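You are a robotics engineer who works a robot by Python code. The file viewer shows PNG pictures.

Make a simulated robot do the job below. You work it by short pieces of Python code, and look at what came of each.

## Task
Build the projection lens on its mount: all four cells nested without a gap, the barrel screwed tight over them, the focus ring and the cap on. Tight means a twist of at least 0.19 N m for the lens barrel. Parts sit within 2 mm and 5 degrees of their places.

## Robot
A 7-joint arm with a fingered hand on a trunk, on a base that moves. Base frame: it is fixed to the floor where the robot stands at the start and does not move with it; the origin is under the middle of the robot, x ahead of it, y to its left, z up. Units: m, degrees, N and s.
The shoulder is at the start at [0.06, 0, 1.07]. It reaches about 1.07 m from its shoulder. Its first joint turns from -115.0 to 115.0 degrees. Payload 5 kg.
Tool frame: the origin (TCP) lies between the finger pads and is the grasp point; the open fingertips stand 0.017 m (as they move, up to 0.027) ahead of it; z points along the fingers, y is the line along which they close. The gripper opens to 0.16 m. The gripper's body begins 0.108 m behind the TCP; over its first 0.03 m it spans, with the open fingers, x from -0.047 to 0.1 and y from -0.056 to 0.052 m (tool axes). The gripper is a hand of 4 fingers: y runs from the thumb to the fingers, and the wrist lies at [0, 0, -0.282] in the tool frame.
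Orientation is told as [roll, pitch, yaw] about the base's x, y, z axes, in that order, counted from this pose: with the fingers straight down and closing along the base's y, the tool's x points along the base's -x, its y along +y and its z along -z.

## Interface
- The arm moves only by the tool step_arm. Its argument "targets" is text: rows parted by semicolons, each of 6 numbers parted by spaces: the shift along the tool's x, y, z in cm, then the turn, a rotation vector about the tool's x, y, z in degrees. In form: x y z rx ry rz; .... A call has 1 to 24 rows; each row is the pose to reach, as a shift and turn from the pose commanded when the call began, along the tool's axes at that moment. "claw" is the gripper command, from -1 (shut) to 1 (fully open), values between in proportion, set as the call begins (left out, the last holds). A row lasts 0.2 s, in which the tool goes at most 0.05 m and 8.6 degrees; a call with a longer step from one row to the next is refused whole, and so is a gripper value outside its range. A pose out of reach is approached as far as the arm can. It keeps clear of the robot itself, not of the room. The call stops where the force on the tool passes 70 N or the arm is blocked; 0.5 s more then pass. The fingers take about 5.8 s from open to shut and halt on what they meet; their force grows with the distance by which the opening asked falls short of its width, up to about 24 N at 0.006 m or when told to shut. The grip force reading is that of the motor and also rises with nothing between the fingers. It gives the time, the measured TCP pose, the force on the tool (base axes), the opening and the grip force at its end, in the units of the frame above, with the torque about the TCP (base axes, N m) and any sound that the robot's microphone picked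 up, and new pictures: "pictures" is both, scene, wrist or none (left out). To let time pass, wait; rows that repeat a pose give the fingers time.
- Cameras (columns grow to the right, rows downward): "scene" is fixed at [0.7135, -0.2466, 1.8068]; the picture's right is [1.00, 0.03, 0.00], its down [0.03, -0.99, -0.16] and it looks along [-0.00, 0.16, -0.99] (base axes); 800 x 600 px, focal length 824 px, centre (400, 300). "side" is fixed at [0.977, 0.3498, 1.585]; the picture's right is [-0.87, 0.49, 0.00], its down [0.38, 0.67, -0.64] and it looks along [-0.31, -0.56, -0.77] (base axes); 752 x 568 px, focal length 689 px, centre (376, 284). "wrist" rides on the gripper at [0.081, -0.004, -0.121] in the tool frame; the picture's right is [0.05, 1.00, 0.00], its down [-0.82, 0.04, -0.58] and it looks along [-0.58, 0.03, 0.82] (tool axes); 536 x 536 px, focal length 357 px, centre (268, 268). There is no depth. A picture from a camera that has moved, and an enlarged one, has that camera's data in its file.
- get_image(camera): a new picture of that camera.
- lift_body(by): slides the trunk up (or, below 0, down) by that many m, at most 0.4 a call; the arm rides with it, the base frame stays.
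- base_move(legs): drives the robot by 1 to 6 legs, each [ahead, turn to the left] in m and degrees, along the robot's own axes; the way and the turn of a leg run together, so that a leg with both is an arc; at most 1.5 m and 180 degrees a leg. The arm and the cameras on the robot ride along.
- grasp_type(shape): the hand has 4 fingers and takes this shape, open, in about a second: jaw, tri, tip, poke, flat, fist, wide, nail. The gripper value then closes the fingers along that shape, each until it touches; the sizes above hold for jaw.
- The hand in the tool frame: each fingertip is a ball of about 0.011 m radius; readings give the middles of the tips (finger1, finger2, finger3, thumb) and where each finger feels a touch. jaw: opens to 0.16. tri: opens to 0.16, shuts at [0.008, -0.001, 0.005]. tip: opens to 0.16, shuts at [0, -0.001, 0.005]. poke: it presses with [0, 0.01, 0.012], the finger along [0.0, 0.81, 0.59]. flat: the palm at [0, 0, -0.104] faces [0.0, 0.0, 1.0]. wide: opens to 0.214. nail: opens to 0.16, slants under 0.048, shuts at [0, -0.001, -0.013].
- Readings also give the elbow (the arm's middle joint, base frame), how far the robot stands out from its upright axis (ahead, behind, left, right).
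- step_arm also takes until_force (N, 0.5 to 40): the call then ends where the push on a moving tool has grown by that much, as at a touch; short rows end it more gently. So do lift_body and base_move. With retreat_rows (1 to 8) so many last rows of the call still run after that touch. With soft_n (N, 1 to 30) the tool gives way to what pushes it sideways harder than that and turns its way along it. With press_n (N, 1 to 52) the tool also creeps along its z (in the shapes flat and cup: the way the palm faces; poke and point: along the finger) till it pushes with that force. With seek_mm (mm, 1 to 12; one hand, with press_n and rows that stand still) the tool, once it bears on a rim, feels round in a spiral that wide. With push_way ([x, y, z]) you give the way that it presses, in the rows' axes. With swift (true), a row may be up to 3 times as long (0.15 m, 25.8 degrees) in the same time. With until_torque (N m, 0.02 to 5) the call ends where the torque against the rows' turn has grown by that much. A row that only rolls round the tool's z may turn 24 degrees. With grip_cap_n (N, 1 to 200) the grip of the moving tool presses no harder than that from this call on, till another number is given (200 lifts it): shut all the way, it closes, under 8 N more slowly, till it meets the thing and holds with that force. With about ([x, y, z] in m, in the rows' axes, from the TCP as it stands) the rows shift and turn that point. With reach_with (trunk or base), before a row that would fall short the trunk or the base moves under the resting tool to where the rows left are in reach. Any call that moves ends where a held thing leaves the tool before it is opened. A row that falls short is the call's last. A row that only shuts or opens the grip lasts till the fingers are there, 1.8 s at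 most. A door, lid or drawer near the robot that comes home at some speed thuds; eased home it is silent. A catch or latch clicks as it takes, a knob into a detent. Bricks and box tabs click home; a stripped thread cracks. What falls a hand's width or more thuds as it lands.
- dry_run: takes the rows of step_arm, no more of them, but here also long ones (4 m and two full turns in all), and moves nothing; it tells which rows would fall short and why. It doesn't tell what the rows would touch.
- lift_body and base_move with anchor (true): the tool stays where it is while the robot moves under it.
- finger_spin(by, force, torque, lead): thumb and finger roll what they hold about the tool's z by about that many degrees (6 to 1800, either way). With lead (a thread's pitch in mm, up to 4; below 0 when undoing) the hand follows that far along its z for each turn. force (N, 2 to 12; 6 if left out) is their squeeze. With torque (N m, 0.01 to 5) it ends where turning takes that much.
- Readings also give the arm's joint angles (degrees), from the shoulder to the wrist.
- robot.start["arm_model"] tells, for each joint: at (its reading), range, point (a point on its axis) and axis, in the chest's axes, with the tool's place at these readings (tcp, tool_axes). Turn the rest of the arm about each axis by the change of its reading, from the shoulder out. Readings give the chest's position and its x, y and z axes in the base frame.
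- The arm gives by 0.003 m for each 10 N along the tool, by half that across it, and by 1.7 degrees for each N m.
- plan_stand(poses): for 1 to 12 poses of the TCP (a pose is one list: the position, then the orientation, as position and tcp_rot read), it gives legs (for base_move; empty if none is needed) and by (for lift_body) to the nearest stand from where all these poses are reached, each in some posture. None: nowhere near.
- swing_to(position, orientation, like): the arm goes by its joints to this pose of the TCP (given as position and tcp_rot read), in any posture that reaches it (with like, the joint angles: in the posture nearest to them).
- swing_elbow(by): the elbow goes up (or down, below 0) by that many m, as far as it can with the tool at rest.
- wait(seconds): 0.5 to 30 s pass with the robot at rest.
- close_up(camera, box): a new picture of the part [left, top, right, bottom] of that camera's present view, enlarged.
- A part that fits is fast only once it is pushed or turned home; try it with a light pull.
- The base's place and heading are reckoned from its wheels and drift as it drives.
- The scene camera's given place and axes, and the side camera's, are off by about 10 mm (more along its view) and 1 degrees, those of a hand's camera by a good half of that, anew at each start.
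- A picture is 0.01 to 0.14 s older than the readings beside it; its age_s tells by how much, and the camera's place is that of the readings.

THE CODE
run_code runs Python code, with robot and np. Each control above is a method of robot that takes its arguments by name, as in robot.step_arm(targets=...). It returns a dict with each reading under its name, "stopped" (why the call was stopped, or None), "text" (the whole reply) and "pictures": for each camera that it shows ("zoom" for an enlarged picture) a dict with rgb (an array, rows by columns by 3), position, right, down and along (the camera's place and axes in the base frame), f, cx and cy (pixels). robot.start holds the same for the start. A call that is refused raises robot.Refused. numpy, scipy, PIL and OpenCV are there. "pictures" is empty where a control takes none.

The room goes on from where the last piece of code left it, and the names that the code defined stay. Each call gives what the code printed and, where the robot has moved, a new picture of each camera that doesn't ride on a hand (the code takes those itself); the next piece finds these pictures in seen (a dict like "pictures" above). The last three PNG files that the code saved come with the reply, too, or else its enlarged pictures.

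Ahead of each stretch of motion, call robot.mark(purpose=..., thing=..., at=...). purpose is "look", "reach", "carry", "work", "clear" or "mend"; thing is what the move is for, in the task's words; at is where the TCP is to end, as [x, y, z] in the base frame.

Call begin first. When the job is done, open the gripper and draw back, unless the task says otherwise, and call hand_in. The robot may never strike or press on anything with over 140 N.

Request:
begin()

```text
The code runs in /workdir/runs/start0.
time_s: 0.0
position: [0.3987, -0.3708, 1.0694]
tcp_rot: [0.0, 0.0, 0.1]
contact_force: [0.3, 0.0, 0.3]
moment: [0.02, -0.02, -0.02]
gripper_width: 0.1602
grasp_force: 0.0
shape: jaw
fingertips: [[0.0304, 0.0902, 0.0076], [0.0001, 0.09, 0.0071], [-0.03, 0.09, 0.0071], [-0.0001, -0.0917, 0.0039]]
joint angles: [57.8, 12.0, 11.9, 97.1, -27.0, 84.5, -159.7]
elbow: [0.1283, -0.0963, 1.4376]
trunk travel left (down, up): [-0.679, 0.311]
robot x, y, heading: [-0.0025, -0.0017, -0.3]
stands out: [0.462, 0.302, 0.345, 0.479]
chest position: [0.0007, 0.0009, 1.0694]
chest axes: [[1.0, 0.0, 0.0], [0.0, 1.0, 0.0001], [0.0, -0.0001, 1.0]]
at 0 s; pictures: scene, side
```

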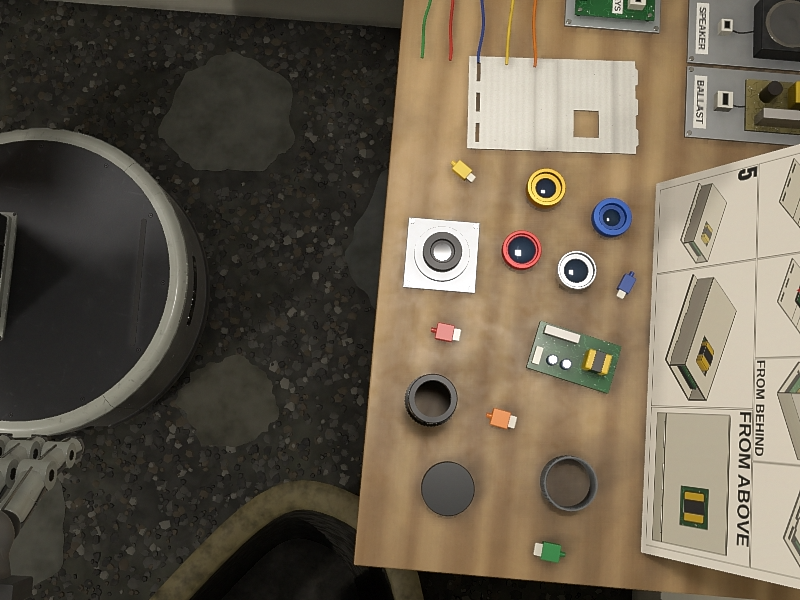

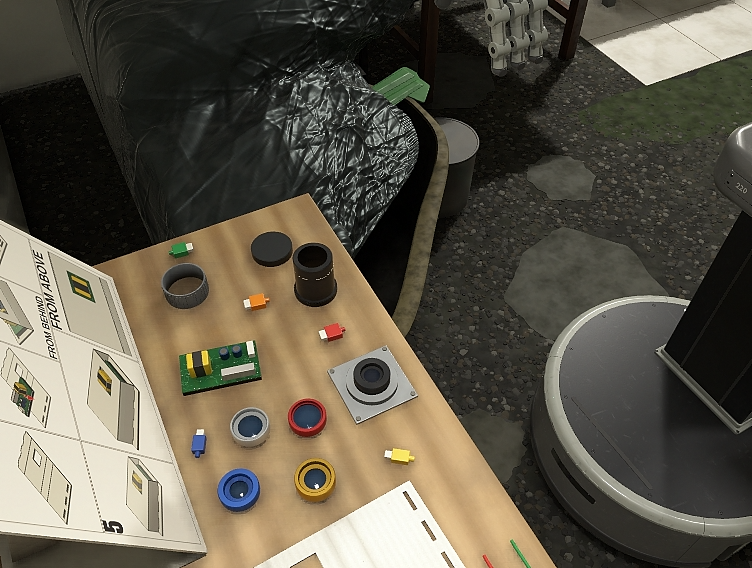

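```python
import json
from PIL import Image
print(robot.start.keys())
print(robot.start['arm_model'])
for k,v in robot.start['pictures'].items():
    print(k,{a:b for a,b in v.items() if a!='rgb'})
def save(p,name):
    Image.fromarray(np.asarray(p['rgb']).astype(np.uint8)).save(name)
r=robot.close_up(camera='scene',box=[490,155,650,305]); z1=r['pictures']['zoom']; save(z1,'a.png')
print(r['text']); print({a:b for a,b in z1.items() if a!='rgb'}, z1['rgb'].shape)
r=robot.close_up(camera='side',box=[205,385,355,520]); z2=r['pictures']['zoom']; save(z2,'b.png')
r=robot.get_image(camera='wrist'); save(r['pictures']['wrist'],'c.png')
```

```text
dict_keys(['stopped', 'text', 'time_s', 'position', 'tcp_rot', 'contact_force', 'moment', 'gripper_width', 'grasp_force', 'shape', 'fingertips', 'joint angles', 'elbow', 'trunk travel left (down, up)', 'robot x, y, heading', 'stands out', 'chest position', 'chest axes', 'pictures', 'arm_model'])
{'at': [57.77, 12.03, 11.85, 97.06, -27.02, 84.45, -159.74], 'range': [[-112.0, 112.0], [-18.0, 155.0], [-147.0, 147.0], [2.0, 147.0], [-164.0, 164.0], [-164.0, 164.0], [-172.0, 172.0]], 'point': [[0.06, 0.0001, -0.0999], [0.06, 0.0001, 0.0001], [0.0729, -0.0204, 0.1136], [0.13, -0.0958, 0.3704], [0.2214, -0.1908, 0.3672], [0.3993, -0.3708, 0.281], [0.3993, -0.3708, 0.211]], 'axis': [[0.0, -0.0001, -1.0], [0.8459, 0.5333, 0.0], [0.1111, -0.1762, 0.9781], [0.7207, 0.6919, 0.0428], [0.6654, -0.6732, -0.3225], [0.8124, 0.2997, -0.5002], [0.0, -0.0002, -1.0]], 'slides': [False, False, False, False, False, False, False], 'tcp': [0.3993, -0.3708, -0.0007], 'tool_axes': [[-1.0, 0.0001, 0.0], [0.0001, 1.0, -0.0002], [0.0, -0.0002, -1.0]]}
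scene {'position': array([ 0.7135, -0.2466,  1.8068]), 'right': array([0.9996, 0.0299, 0.    ]), 'down': array([ 0.0296, -0.9873, -0.1559]), 'along': array([-0.0047,  0.1558, -0.9878]), 'f': 824.2, 'cx': 400.0, 'cy': 300.0, 'age_s': 0.081}
wrist {'position': array([ 0.3187, -0.3763,  1.1906]), 'right': array([-5.110e-02,  9.987e-01, -9.000e-04]), 'down': array([0.8145, 0.0422, 0.5785]), 'along': array([ 0.5778,  0.0289, -0.8156]), 'f': 356.6, 'cx': 268.0, 'cy': 268.0, 'age_s': 0.109}
side {'position': array([0.977 , 0.3498, 1.585 ]), 'right': array([-0.8727,  0.4883,  0.    ]), 'down': array([ 0.3755,  0.6711, -0.6393]), 'along': array([-0.3122, -0.5579, -0.769 ]), 'f': 689.3, 'cx': 376.0, 'cy': 284.0, 'age_s': 0.106}
4.00 times; it has an f, cx and cy of its own
{'position': array([ 0.7135, -0.2466,  1.8068]), 'right': array([0.9996, 0.0299, 0.    ]), 'down': array([ 0.0296, -0.9873, -0.1559]), 'along': array([-0.0047,  0.1558, -0.9878]), 'f': 3297.0, 'cx': -280.0, 'cy': 580.0, 'age_s': 0.081} (600, 800, 3)
at 0 s; pictures: a.png, b.png, c.png
```

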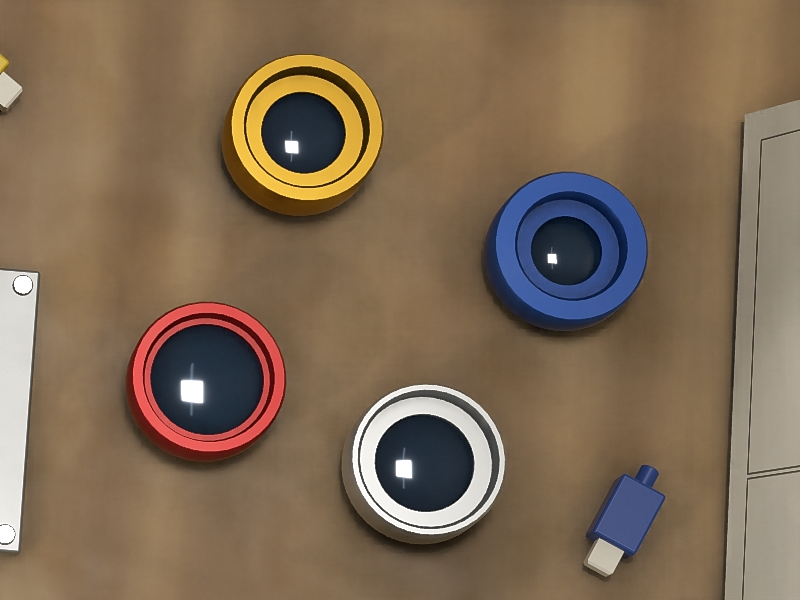

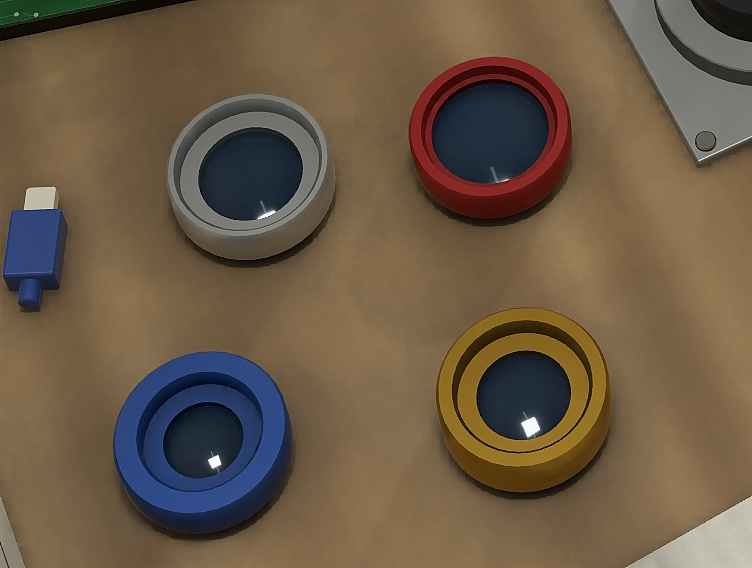

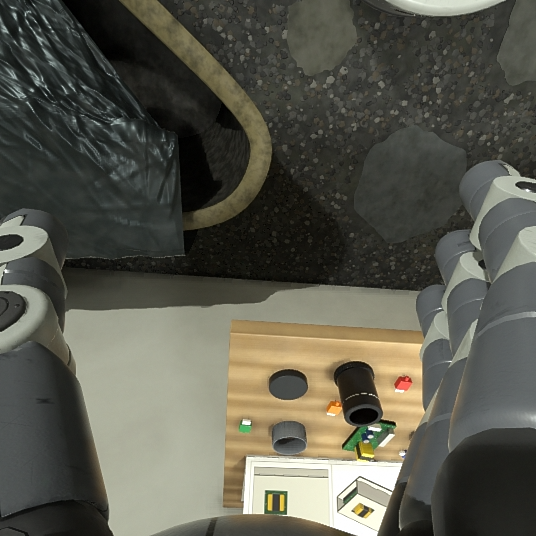

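```python
def cu(cam,box,name=None):
    r=robot.close_up(camera=cam,box=box); z=r['pictures']['zoom']
    if name: save(z,name)
    return z
zm1=cu('scene',[385,210,505,300],'a.png')
zm2=cu('side',[315,338,435,428],'b.png')
zb2=cu('side',[150,205,350,335],'c.png')
```

```text
at 0 s; pictures: a.png, b.png, c.png
```

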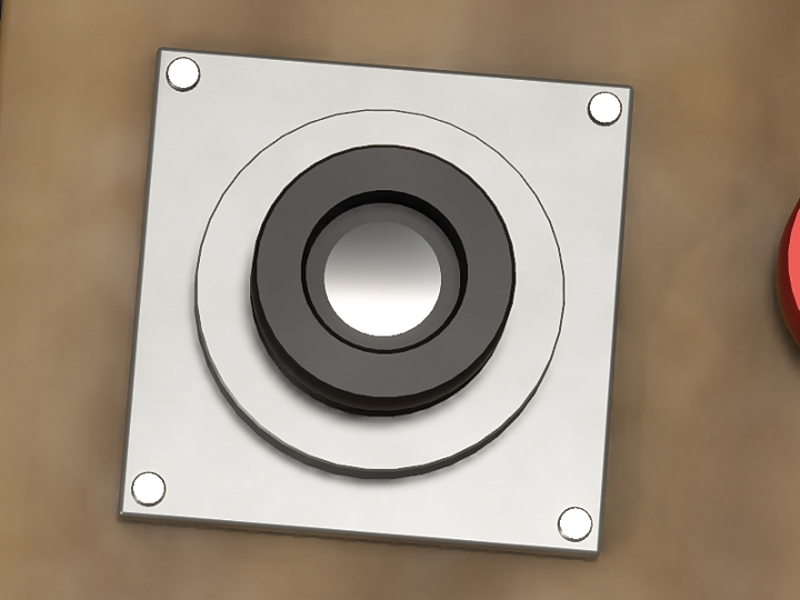

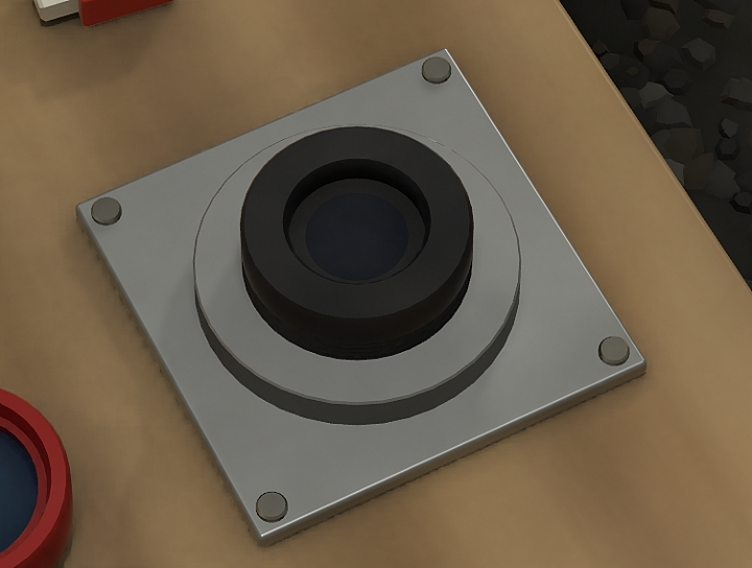

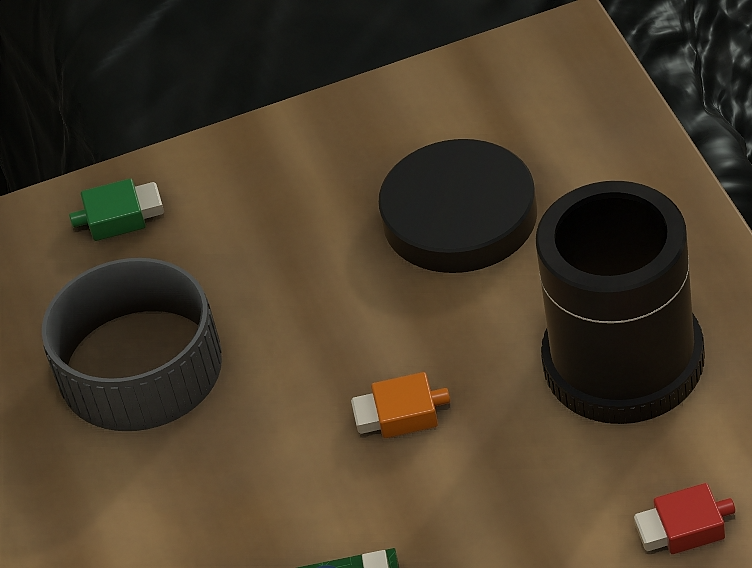

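```python
zb1=cu('scene',[395,365,615,530],'a.png')
zs1=cu('scene',[600,130,800,600],'b.png')
zs2=cu('side',[0,210,220,568],'c.png')
```

```text
at 0 s; pictures: a.png, b.png, c.png
```

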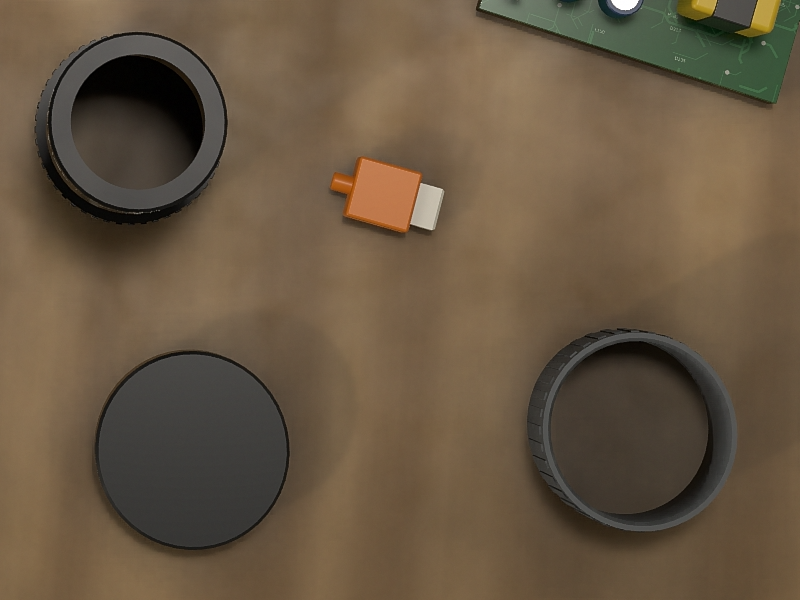

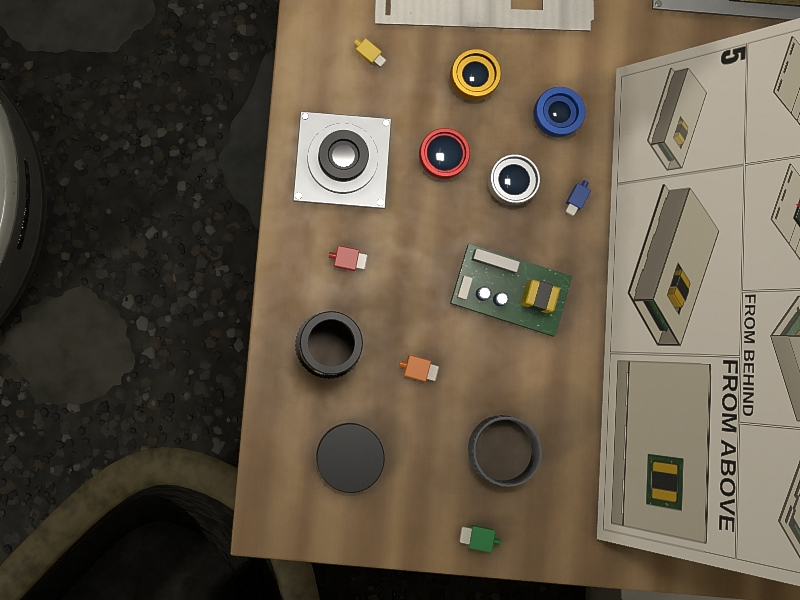

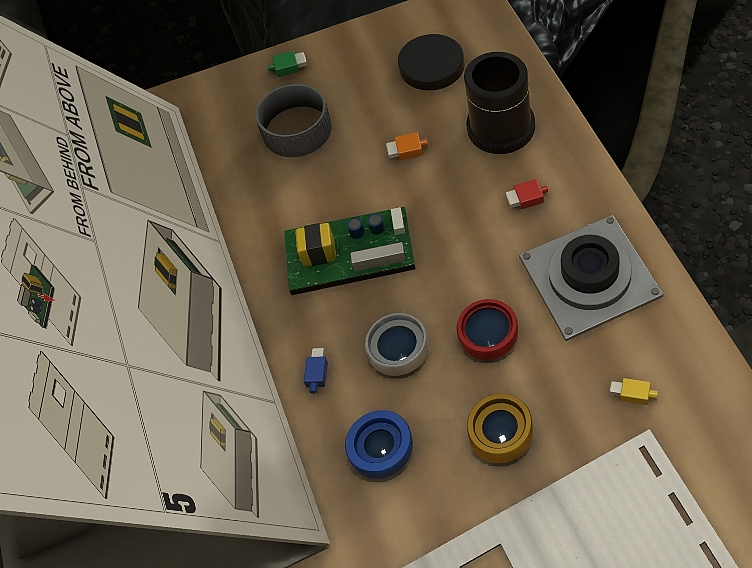

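```python
import cv2
def proj(c,P):
    P=np.asarray(P,float); d=P-c['position']
    z=d@c['along']
    return np.stack([c['cx']+c['f']*(d@c['right'])/z, c['cy']+c['f']*(d@c['down'])/z],-1)
def ray(c,uv):
    d=c['along']+c['right']*(uv[0]-c['cx'])/c['f']+c['down']*(uv[1]-c['cy'])/c['f']
    return d/np.linalg.norm(d)
def tri(obs):
    A=np.zeros((3,3));b=np.zeros(3)
    for c,uv in obs:
        d=ray(c,uv);M=np.eye(3)-np.outer(d,d);A+=M;b+=M@c['position']
    P=np.linalg.solve(A,b)
    return P,[np.linalg.norm(np.cross(P-c['position'],ray(c,uv))) for c,uv in obs]
for a,b in zip([(183.5,73),(605,107.5),(575,523),(148.5,487.5)],[(614,349),(272,505),(106,209),(436,68)]):
    print(tri([(zm1,a),(zm2,b)]))
S0=robot.start['pictures']
print(tri([(S0['scene'],(355,565)),(S0['side'],(309,194)),(S0['wrist'],(231,320))]))
px={'yellow':((546,189),(315,480)),'blue':((612,218),(239,490)),'red':((521,250),(308,418)),'white':((576,271),(250,427))}
Z={}
def cuc(cam,c,k=8):
    W,H={'scene':(800,600),'side':(752,568),'wrist':(536,536)}[cam]
    return cu(cam,[c[0]-W/k/2,c[1]-H/k/2,c[0]+W/k/2,c[1]+H/k/2])
for n,(a,b) in px.items():
    Z[n]=(cuc('scene',a,10),cuc('side',b,10))
def mosaic(ims,name,cols=2,gamma=1.0):
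    ims=[np.asarray(i['rgb'] if isinstance(i,dict) else i) for i in ims]
    h=max(i.shape[0] for i in ims);w=max(i.shape[1] for i in ims)
    rows=(len(ims)+cols-1)//cols
    M=np.zeros((rows*h,cols*w,3),np.uint8)
    for k,i in enumerate(ims):
        M[k//cols*h:k//cols*h+i.shape[0],k%cols*w:k%cols*w+i.shape[1]]=(255*(i/255.)**gamma).astype(np.uint8)
    Image.fromarray(M).save(name)
mosaic([Z[n][0] for n in Z],'a.png',gamma=0.7);mosaic([Z[n][1] for n in Z],'b.png',gamma=0.6)
```

```text
(array([ 0.72402697, -0.00363306,  0.85889888]), [np.float64(0.0034176168739806), np.float64(0.0034176168739806817)])
(array([ 0.79821495, -0.00694662,  0.85788996]), [np.float64(0.002592180713157729), np.float64(0.002592180713157576)])
(array([ 0.79482346, -0.08169644,  0.85598455]), [np.float64(0.0031527929386126227), np.float64(0.003152792938612418)])
(array([ 0.72046475, -0.07823547,  0.8570006 ]), [np.float64(0.003937776997772722), np.float64(0.003937776997772835)])
(array([ 0.6689917 , -0.40753495,  0.82916429]), [np.float64(0.007459392838751885), np.float64(0.006486146189548684), np.float64(0.003696600639212682)])
at 0 s; pictures: a.png, b.png
```

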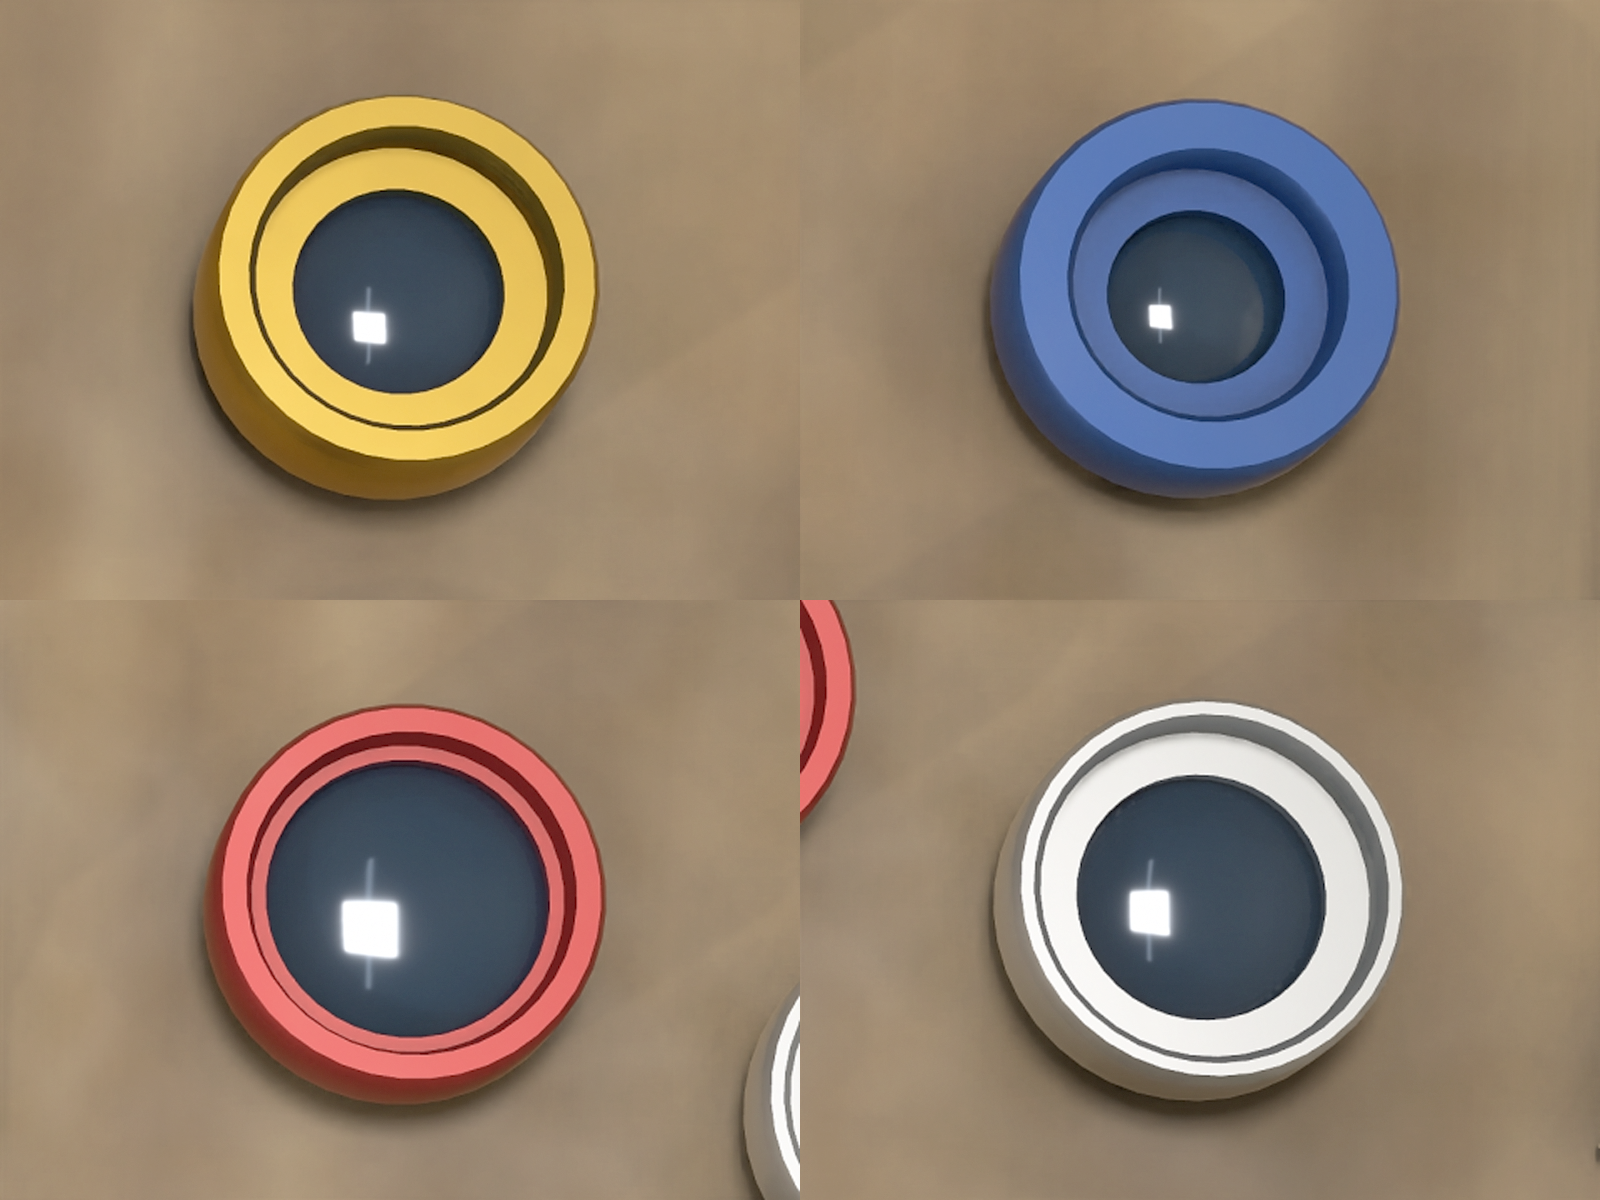

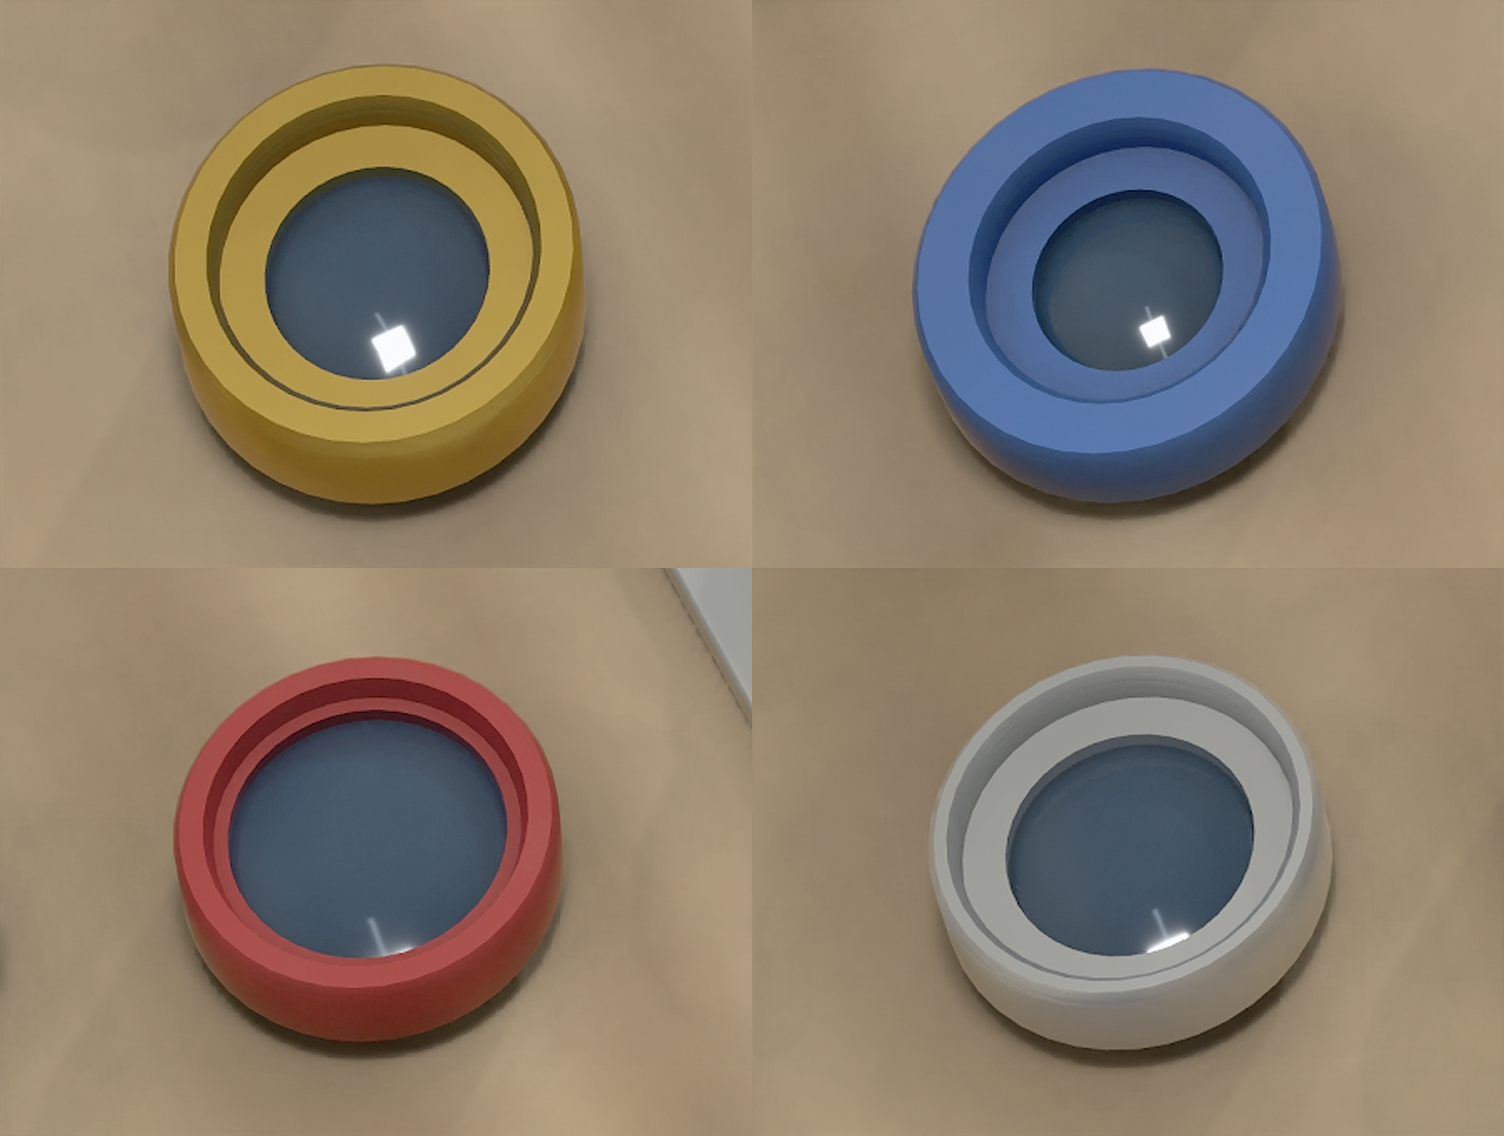

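```python
def onz(c,uv,z):
    d=ray(c,uv); return c['position']+d*(z-c['position'][2])/d[2]
cen={'yellow':((398,291),(377,273)),'blue':((396,296),(375,280)),'red':((408,299),(368,266)),'white':((401,297),(378,277))}
rough={}
for n in cen:
    rough[n],e=tri([(Z[n][0],cen[n][0]),(Z[n][1],cen[n][1])]); print(n,rough[n].round(4),np.round(e,4))
for n,a,b in [('barrel',(138,121),(612,229)),('cap',(192,450),(457,195)),('ring',(639,432),(126,320))]:
    rough[n],e=tri([(zb1,a),(zb2,b)]); print(n,rough[n].round(4),np.round(e,4))
rough['mount'],e=tri([(zm1,(385,271)),(zm2,(356,223))]); print(rough['mount'],e)
sc,sd=S0['scene'],S0['side']
print('board',tri([(sc,(657,184)),(sd,(206,553))]),tri([(sc,(642,551)),(sd,(112,277))]),tri([(sc,(748,174)),(sd,(113,526))]))
poses=[[*(rough[n][:2]),0.86,0,0,0] for n in rough]+[[*rough['mount'][:2],1.05,0,0,0],[*rough['blue'][:2],0.98,0,0,0],[*rough['ring'][:2],1.0,0,0,0]]
r=robot.plan_stand(poses=[[float(x) for x in p] for p in poses]); print(r['text'])
```

```text
yellow [0.8782 0.0397 0.8674] [0.0015 0.0015]
blue [0.9561 0.0078 0.8625] [0.0009 0.0009]
red [ 0.8514 -0.0353  0.8649] [0.0021 0.0021]
white [ 0.915  -0.0574  0.8621] [0.0017 0.0017]
barrel [ 0.7514 -0.2135  0.9198] [0.004 0.004]
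cap [ 0.7737 -0.312   0.8561] [0.0047 0.0047]
ring [ 0.9079 -0.3009  0.8707] [0.0032 0.0032]
[ 0.75955233 -0.04245564  0.87780176] [np.float64(0.003272337217164728), np.float64(0.003272337217164857)]
board (array([1.01190524, 0.05231266, 0.85683924]), [np.float64(0.0005739102942046445), np.float64(0.000573910294204479)]) (array([ 0.99182   , -0.37337672,  0.84970247]), [np.float64(0.003001426646375509), np.float64(0.0030014266463752747)]) (array([1.07294679, 0.03228158, 0.96550646]), [np.float64(0.0008218987903461736), np.float64(0.0008218987903456233)])
legs: [[0.0, -14.0], [0.3092, 0.0], [0.0, 14.0]]
by: 0.0
at 0 s; pictures: scene, side
```

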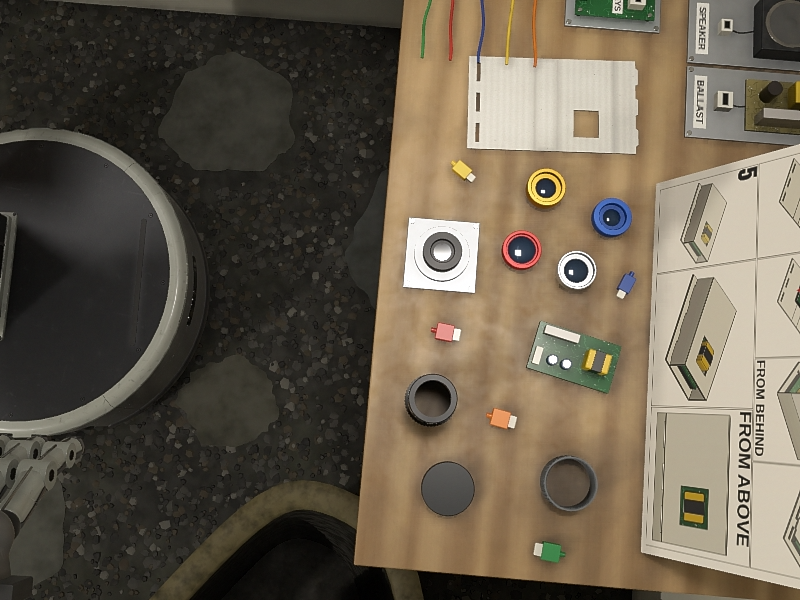

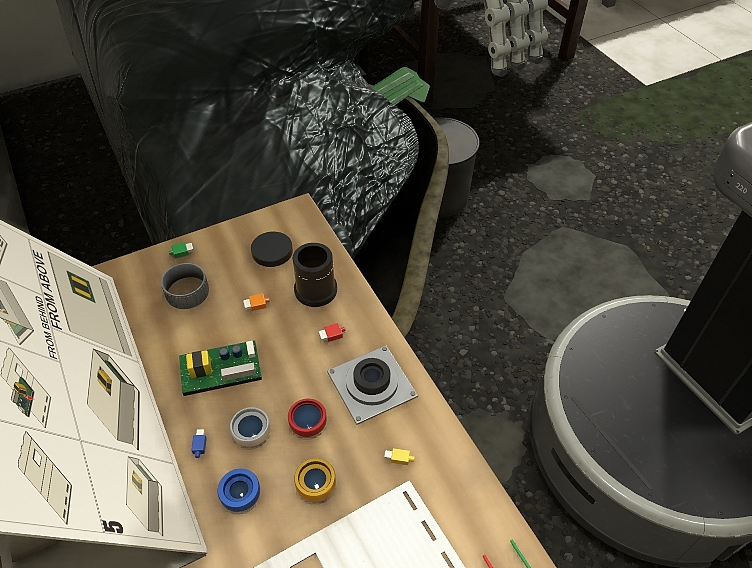

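```python
from scipy.spatial.transform import Rotation as Rot
from scipy.optimize import least_squares
AM=robot.start['arm_model']
R0=np.diag([-1.,1.,-1.])
def Rtool(rpy): return Rot.from_euler('xyz',rpy,degrees=True).as_matrix()@R0
def fk(q):
    R=np.eye(3);t=np.zeros(3);pts=[]
    for i in range(7):
        a=np.array(AM['axis'][i]);a/=np.linalg.norm(a);p=np.array(AM['point'][i])
        pts.append(R@p+t)
        Ri=Rot.from_rotvec(a*np.radians(q[i]-AM['at'][i])).as_matrix()
        t=R@(p-Ri@p)+t;R=R@Ri
    return R@np.array(AM['tcp'])+t,R@np.array(AM['tool_axes']).T,np.array(pts)
rng=np.array(AM['range'])
def ik(P,R,q0):
    def f(q):
        p,r,_=fk(q);return np.r_[(p-P)*1000,Rot.from_matrix(r@R.T).as_rotvec()*500,(q-q0)*0.01]
    s=least_squares(f,np.clip(q0,rng[:,0]+.01,rng[:,1]-.01),bounds=(rng[:,0],rng[:,1]));return s.x,np.abs(s.fun[:6]).max()
for ahead in (0.25,0.3):
    ch=np.array([ahead,0,1.0694]);q=np.array(AM['at']);p=np.array(AM['tcp'])+ch
    for n,z in [('blue',0.96),('blue',0.86),('mount',0.9),('barrel',0.9),('mount',1.03),('ring',0.86),('ring',1.0),('cap',0.86)]:
        T=np.r_[rough[n][:2],z]
        for s in np.linspace(0.2,1,5): q,e=ik(p+(T-p)*s-ch,R0,q)
        p=T;print(ahead,n,q.round(0),round(e,2),(fk(q)[2][3]+ch).round(2))
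```

```text
0.25 blue [  12.   39.   21.   75.  -37.   82. -104.] 0.0 [ 0.58 -0.04  1.35]
0.25 blue [ 12.  45.  20.  80. -35.  68. -98.] 0.0 [ 0.61 -0.05  1.32]
0.25 mount [  26.   17.   24.  119.  -24.   53. -101.] 0.0 [ 0.45 -0.05  1.43]
0.25 barrel [  41.   22.   18.  112.  -24.   56. -123.] 0.0 [ 0.45 -0.11  1.42]
0.25 mount [  30.    7.   27.  110.  -25.   75. -113.] 0.0 [ 0.39 -0.03  1.45]
0.25 ring [  37.   48.   17.   73.  -34.   71. -128.] 0.0 [ 0.57 -0.18  1.3 ]
0.25 ring [  36.   41.   17.   64.  -38.   91. -138.] 0.0 [ 0.54 -0.16  1.34]
0.25 cap [  47.   33.   17.  100.  -28.   57. -130.] 0.0 [ 0.48 -0.17  1.37]
0.3 blue [  16.   32.   23.   87.  -34.   75. -101.] 0.0 [ 0.59 -0.05  1.38]
0.3 blue [ 15.  39.  22.  92. -33.  62. -94.] 0.0 [ 0.63 -0.05  1.35]
0.3 mount [  29.   11.   25.  127.  -20.   50. -103.] 0.0 [ 0.46 -0.04  1.44]
0.3 barrel [  44.   16.   17.  120.  -21.   53. -127.] 0.0 [ 0.47 -0.09  1.43]
0.3 mount [  34.   -1.   27.  118.  -20.   74. -117.] 0.0 [ 0.39 -0.    1.46]
0.3 ring [  40.   42.   16.   85.  -31.   65. -128.] 0.0 [ 0.59 -0.17  1.33]
0.3 ring [  40.   33.   17.   77.  -34.   84. -137.] 0.0 [ 0.55 -0.15  1.37]
0.3 cap [  50.   28.   16.  108.  -25.   53. -132.] 0.0 [ 0.51 -0.16  1.39]
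at 0 s; pictures: none, as the robot has not moved
```

```python
LOG=[]
def show(r,full=False):
    global last
    last=r;LOG.append(r)
    if full: print(r['text']);return
    skip=('elbow','trunk travel','robot x','stands out','chest','shape')
    print(' | '.join(l for l in r['text'].split('\n') if not l.startswith(skip)))
robot.mark(purpose='reach',thing='blue lens cell',at=[0.65,-0.37,1.07])
r=robot.base_move(legs=[[0.25,0]]);show(r,True)
W1=robot.get_image(camera='wrist')['pictures']['wrist'];save(W1,'a.png')
print({a:b for a,b in W1.items() if a!='rgb'})
```

```text
time_s: 2.1
position: [0.6514, -0.3683, 1.0691]
tcp_rot: [0.0, 0.0, 0.3]
contact_force: [-0.3, -0.2, -0.1]
moment: [-0.02, 0.03, -0.01]
gripper_width: 0.1602
grasp_force: 0.1
shape: jaw
fingertips: [[0.0304, 0.0902, 0.0076], [0.0001, 0.09, 0.0071], [-0.03, 0.09, 0.0071], [-0.0001, -0.0917, 0.0039]]
joint angles: [57.8, 12.0, 11.9, 97.1, -27.0, 84.5, -159.7]
elbow: [0.3816, -0.0952, 1.4403]
trunk travel left (down, up): [-0.679, 0.311]
robot x, y, heading: [0.2474, -0.002, 0.3]
stands out: [0.462, 0.302, 0.345, 0.479]
chest position: [0.2499, -0.0007, 1.0711]
chest axes: [[1.0, 0.0059, -0.0004], [-0.0059, 1.0, 0.0001], [0.0004, -0.0001, 1.0]]
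{'position': array([ 0.5709, -0.3731,  1.1897]), 'right': array([-5.820e-02,  9.984e-01,  2.000e-04]), 'down': array([0.815 , 0.0474, 0.5775]), 'along': array([ 0.5765,  0.0339, -0.8164]), 'f': 356.6, 'cx': 268.0, 'cy': 268.0, 'age_s': 0.084}
at 2 s; pictures: scene, side, a.png
```

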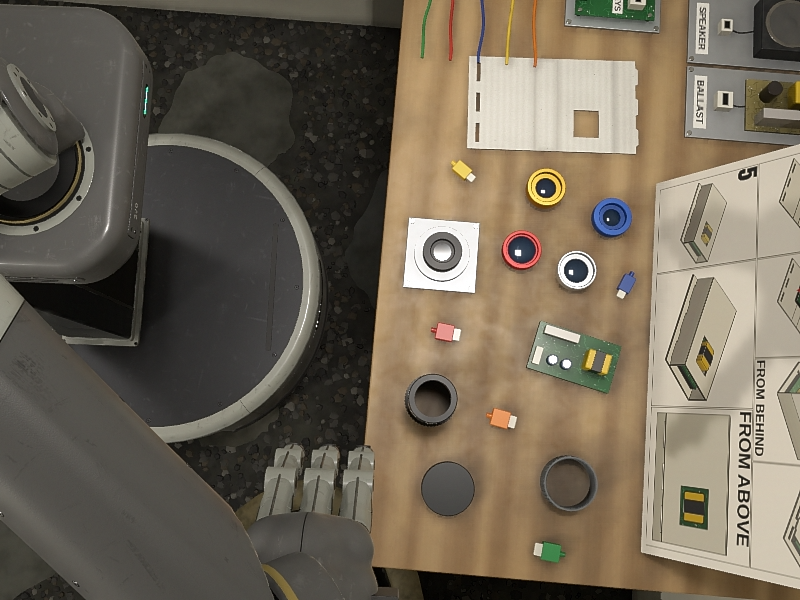

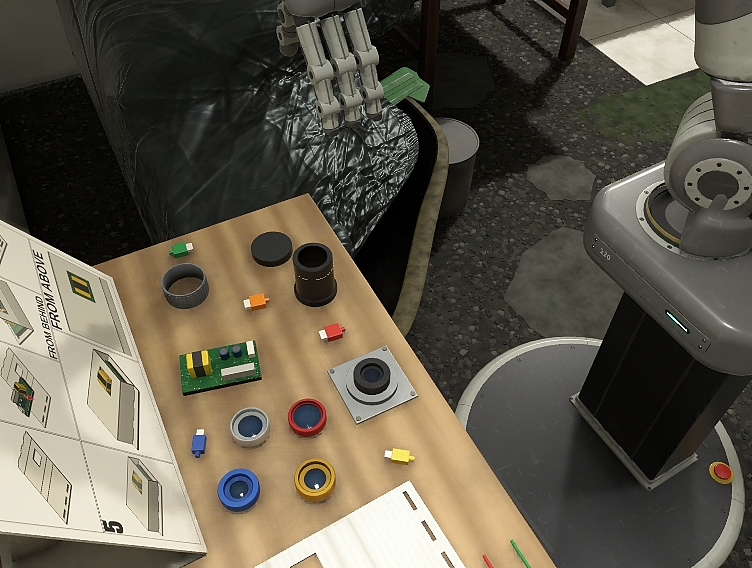

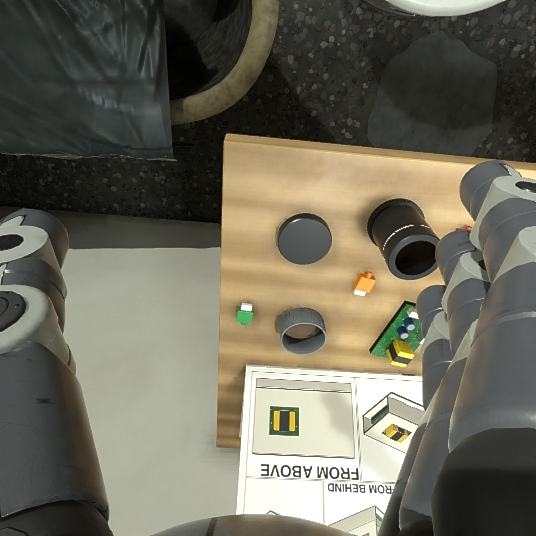

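```python
import time
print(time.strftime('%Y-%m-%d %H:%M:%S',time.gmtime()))
SZ={'scene':(800,600),'side':(752,568),'wrist':(536,536)}
def hires(cam,k,x0=0,y0=0,nx=None,ny=None):
    W,H=SZ[cam];nx=nx or k;ny=ny or k
    M=np.zeros((ny*H,nx*W,3),np.uint8);out=None
    for j in range(ny):
        for i in range(nx):
            z=cu(cam,[x0+i*W/k,y0+j*H/k,x0+(i+1)*W/k,y0+(j+1)*H/k])
            if out is None: out=dict(z)
            else:
                dx=out['cx']-i*W-z['cx'];dy=out['cy']-j*H-z['cy']
                if abs(dx)>.2 or abs(dy)>.2 or abs(z['f']-out['f'])>.2: print('tile off',i,j,dx,dy,z['f'])
            M[j*H:(j+1)*H,i*W:(i+1)*W]=z['rgb']
    out['rgb']=M;out['cam']=cam;out['k']=k;out['tcp']=np.array(last['position']);out['rot']=np.array(last['tcp_rot']);out['tips']=np.array(last['fingertips']);out['q']=np.array(last['joint angles'])
    return out
t=time.time()
PIC={}
PIC['w1']=hires('wrist',4,134,134,3,2)
PIC['sc']=hires('scene',5,380,140,2,4)
PIC['sd']=hires('side',4,100,0,2,4)
print(time.time()-t)
save(PIC['w1'],'a.png');save(PIC['sc'],'b.png');save(PIC['sd'],'c.png')
```

```text
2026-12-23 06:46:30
Traceback (most recent call last):
  File "code8", line 21, in <module>
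    PIC['sc']=hires('scene',5,380,140,2,4)
              ~~~~~^^^^^^^^^^^^^^^^^^^^^^^
  File "code8", line 10, in hires
    z=cu(cam,[x0+i*W/k,y0+j*H/k,x0+(i+1)*W/k,y0+(j+1)*H/k])
  File "code2", line 3, in cu
    r=robot.close_up(camera=cam,box=box); z=r['pictures']['zoom']
Refused: 620.0 is not a number from 0 to 600
at 2 s; pictures: 033_zoom.png, 034_zoom.png, 035_zoom.png
```

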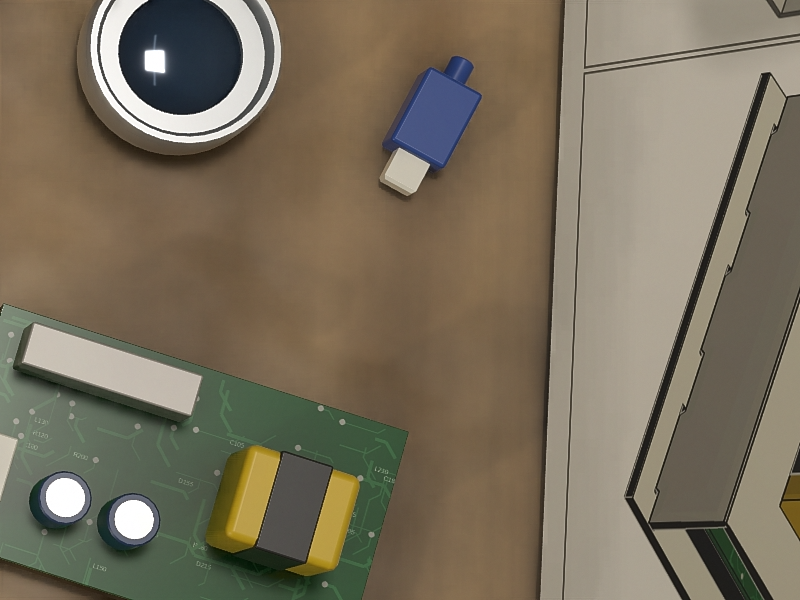

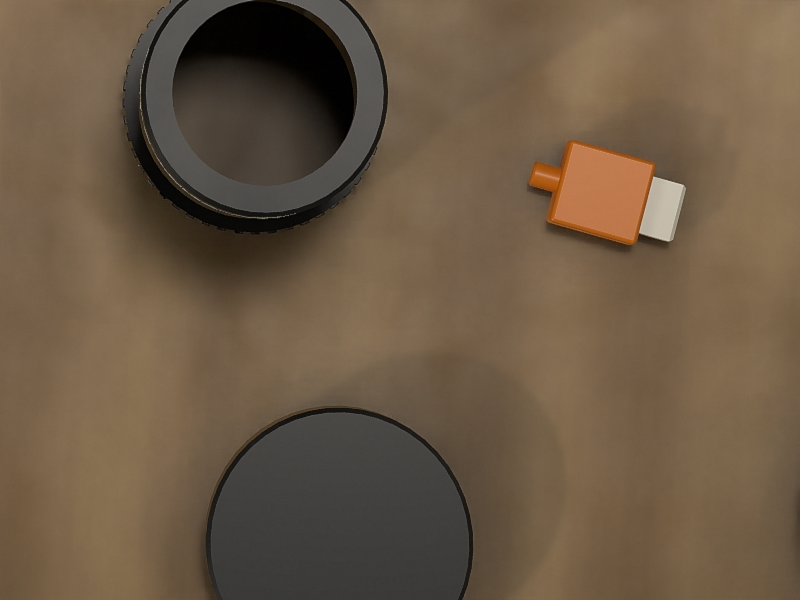

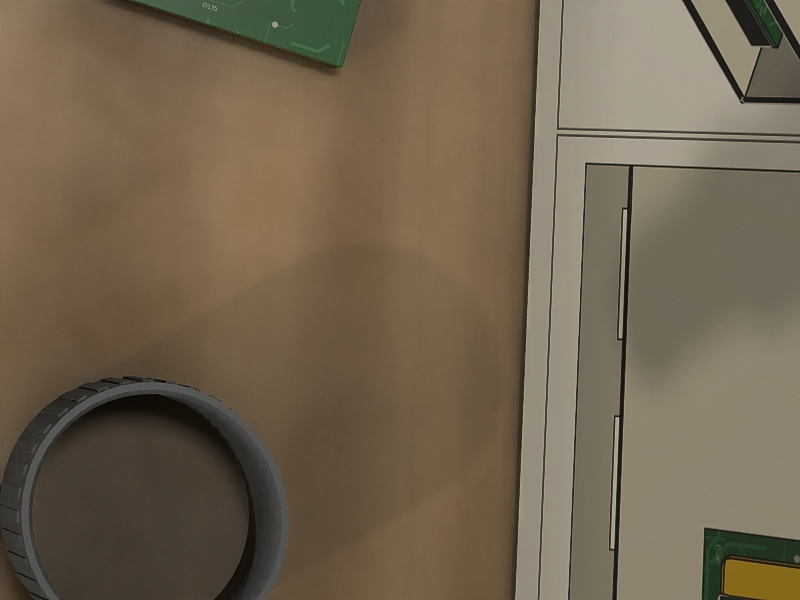

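```python
t=time.time()
PIC['sc']=hires('scene',5,345,110,2,4)
PIC['sd']=hires('side',4,100,0,2,4)
print(time.time()-t)
save(PIC['w1'],'a.png');save(PIC['sd'],'c.png')
```

```text
5.883936882019043
at 2 s; pictures: a.png
```

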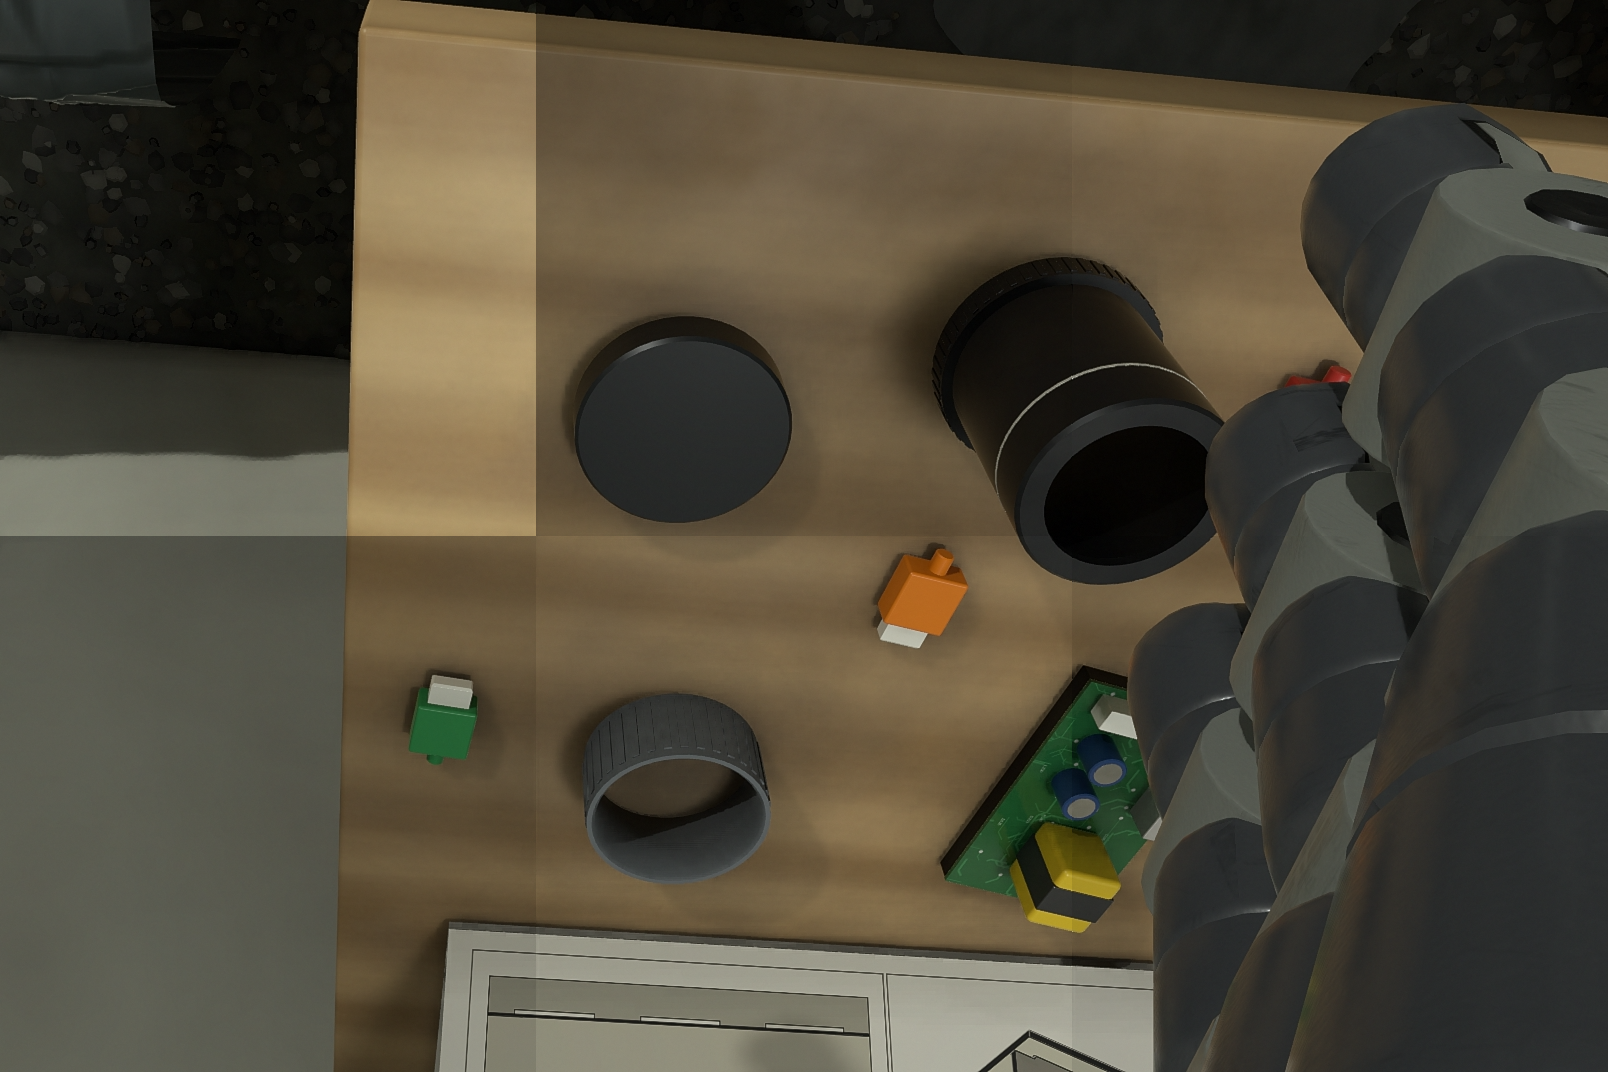

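```python
CMD={'p':np.array(last['position']),'R':Rtool(last['tcp_rot'])}
def claw_for(w): return float(np.clip(w/0.08-1,-1,1))
def rows_text(poses):
    out=[]
    for p,R in poses:
        d=CMD['R'].T@(np.asarray(p)-CMD['p'])*100
        rv=Rot.from_matrix(CMD['R'].T@R).as_rotvec(degrees=True)
        out.append(' '.join('%.4f'%v for v in np.r_[d,rv]))
    return '; '.join(out)
def run(poses,resync=False,**kw):
    r=robot.step_arm(targets=rows_text(poses),**kw);show(r)
    if r['stopped'] or resync:
        CMD['p']=np.array(r['position']);
        if resync=='all': CMD['R']=Rtool(r['tcp_rot'])
        print('STOPPED/resync:',r['stopped'])
    else:
        CMD['p']=np.array(poses[-1][0],float);CMD['R']=poses[-1][1]
    r['cmd']=(CMD['p'].copy(),CMD['R'].copy())
    print('cmd',CMD['p'].round(4),'meas-cmd mm',((np.array(r['position'])-CMD['p'])*1000).round(1))
    return r
def path(wps,R=None,step=0.035,blend=0.03,ease=(True,True)):
    P=[CMD['p']]+[np.array(w,float) for w in wps];pts=[P[0]]
    for i in range(1,len(P)-1):
        a=P[i-1]-P[i];b=P[i+1]-P[i];la,lb=np.linalg.norm(a),np.linalg.norm(b)
        A=P[i]+a/la*min(blend,la/2);B=P[i]+b/lb*min(blend,lb/2)
        pts+=[(1-t)**2*A+2*t*(1-t)*P[i]+t*t*B for t in np.linspace(0,1,12)]
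    pts=np.array(pts+[P[-1]]);s=np.r_[0,np.cumsum(np.linalg.norm(np.diff(pts,axis=0),axis=1))]
    R=CMD['R'] if R is None else R
    rv=Rot.from_matrix(CMD['R'].T@R).as_rotvec()
    for n in range(1,25):
        w=np.ones(n)
        for k,v in enumerate((0.35,0.7)):
            if k<n:
                if ease[0]: w[k]=min(w[k],v)
                if ease[1]: w[-1-k]=min(w[-1-k],v)
        w/=w.sum()
        if w.max()*s[-1]<=step and w.max()*np.degrees(np.linalg.norm(rv))<=8.4: break
    u=np.cumsum(w)
    return [(np.array([np.interp(x*s[-1],s,pts[:,k]) for k in range(3)]),CMD['R']@Rot.from_rotvec(rv*x).as_matrix()) for x in u]
T=[0.80,-0.13,1.02]
robot.mark(purpose='reach',thing='blue lens cell',at=[0.956,0.0,0.94])
run(path([T],R0,step=0.045),claw=claw_for(0.13))
PIC['w2']=hires('wrist',3,178,0,2,2);save(PIC['w2'],'a.png')
```

```text
time_s: 4.2 | position: [0.7981, -0.1288, 1.0231] | tcp_rot: [-0.1, 0.1, 0.3] | contact_force: [0.6, 1.0, 0.1] | moment: [-0.03, 0.03, 0.0] | gripper_width: 0.1293 | grasp_force: 0.1 | fingertips: [[0.0296, 0.076, 0.0064], [-0.0008, 0.0761, 0.0064], [-0.0303, 0.0756, 0.0057], [-0.0004, -0.0772, 0.0037]] | joint angles: [34.0, 15.1, 22.2, 100.9, -28.1, 77.0, -121.5] | joints allow a turn about the tool's z of: [300.0, -50.0]
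cmd [ 0.8  -0.13  1.02] meas-cmd mm [-1.9  1.2  3.1]
tile off 1 0 -0.20000000000004547 0.0 1069.5
tile off 1 1 0.0999999999999659 -0.10000000000002274 1070.1
at 4 s; pictures: scene, side, a.png
```

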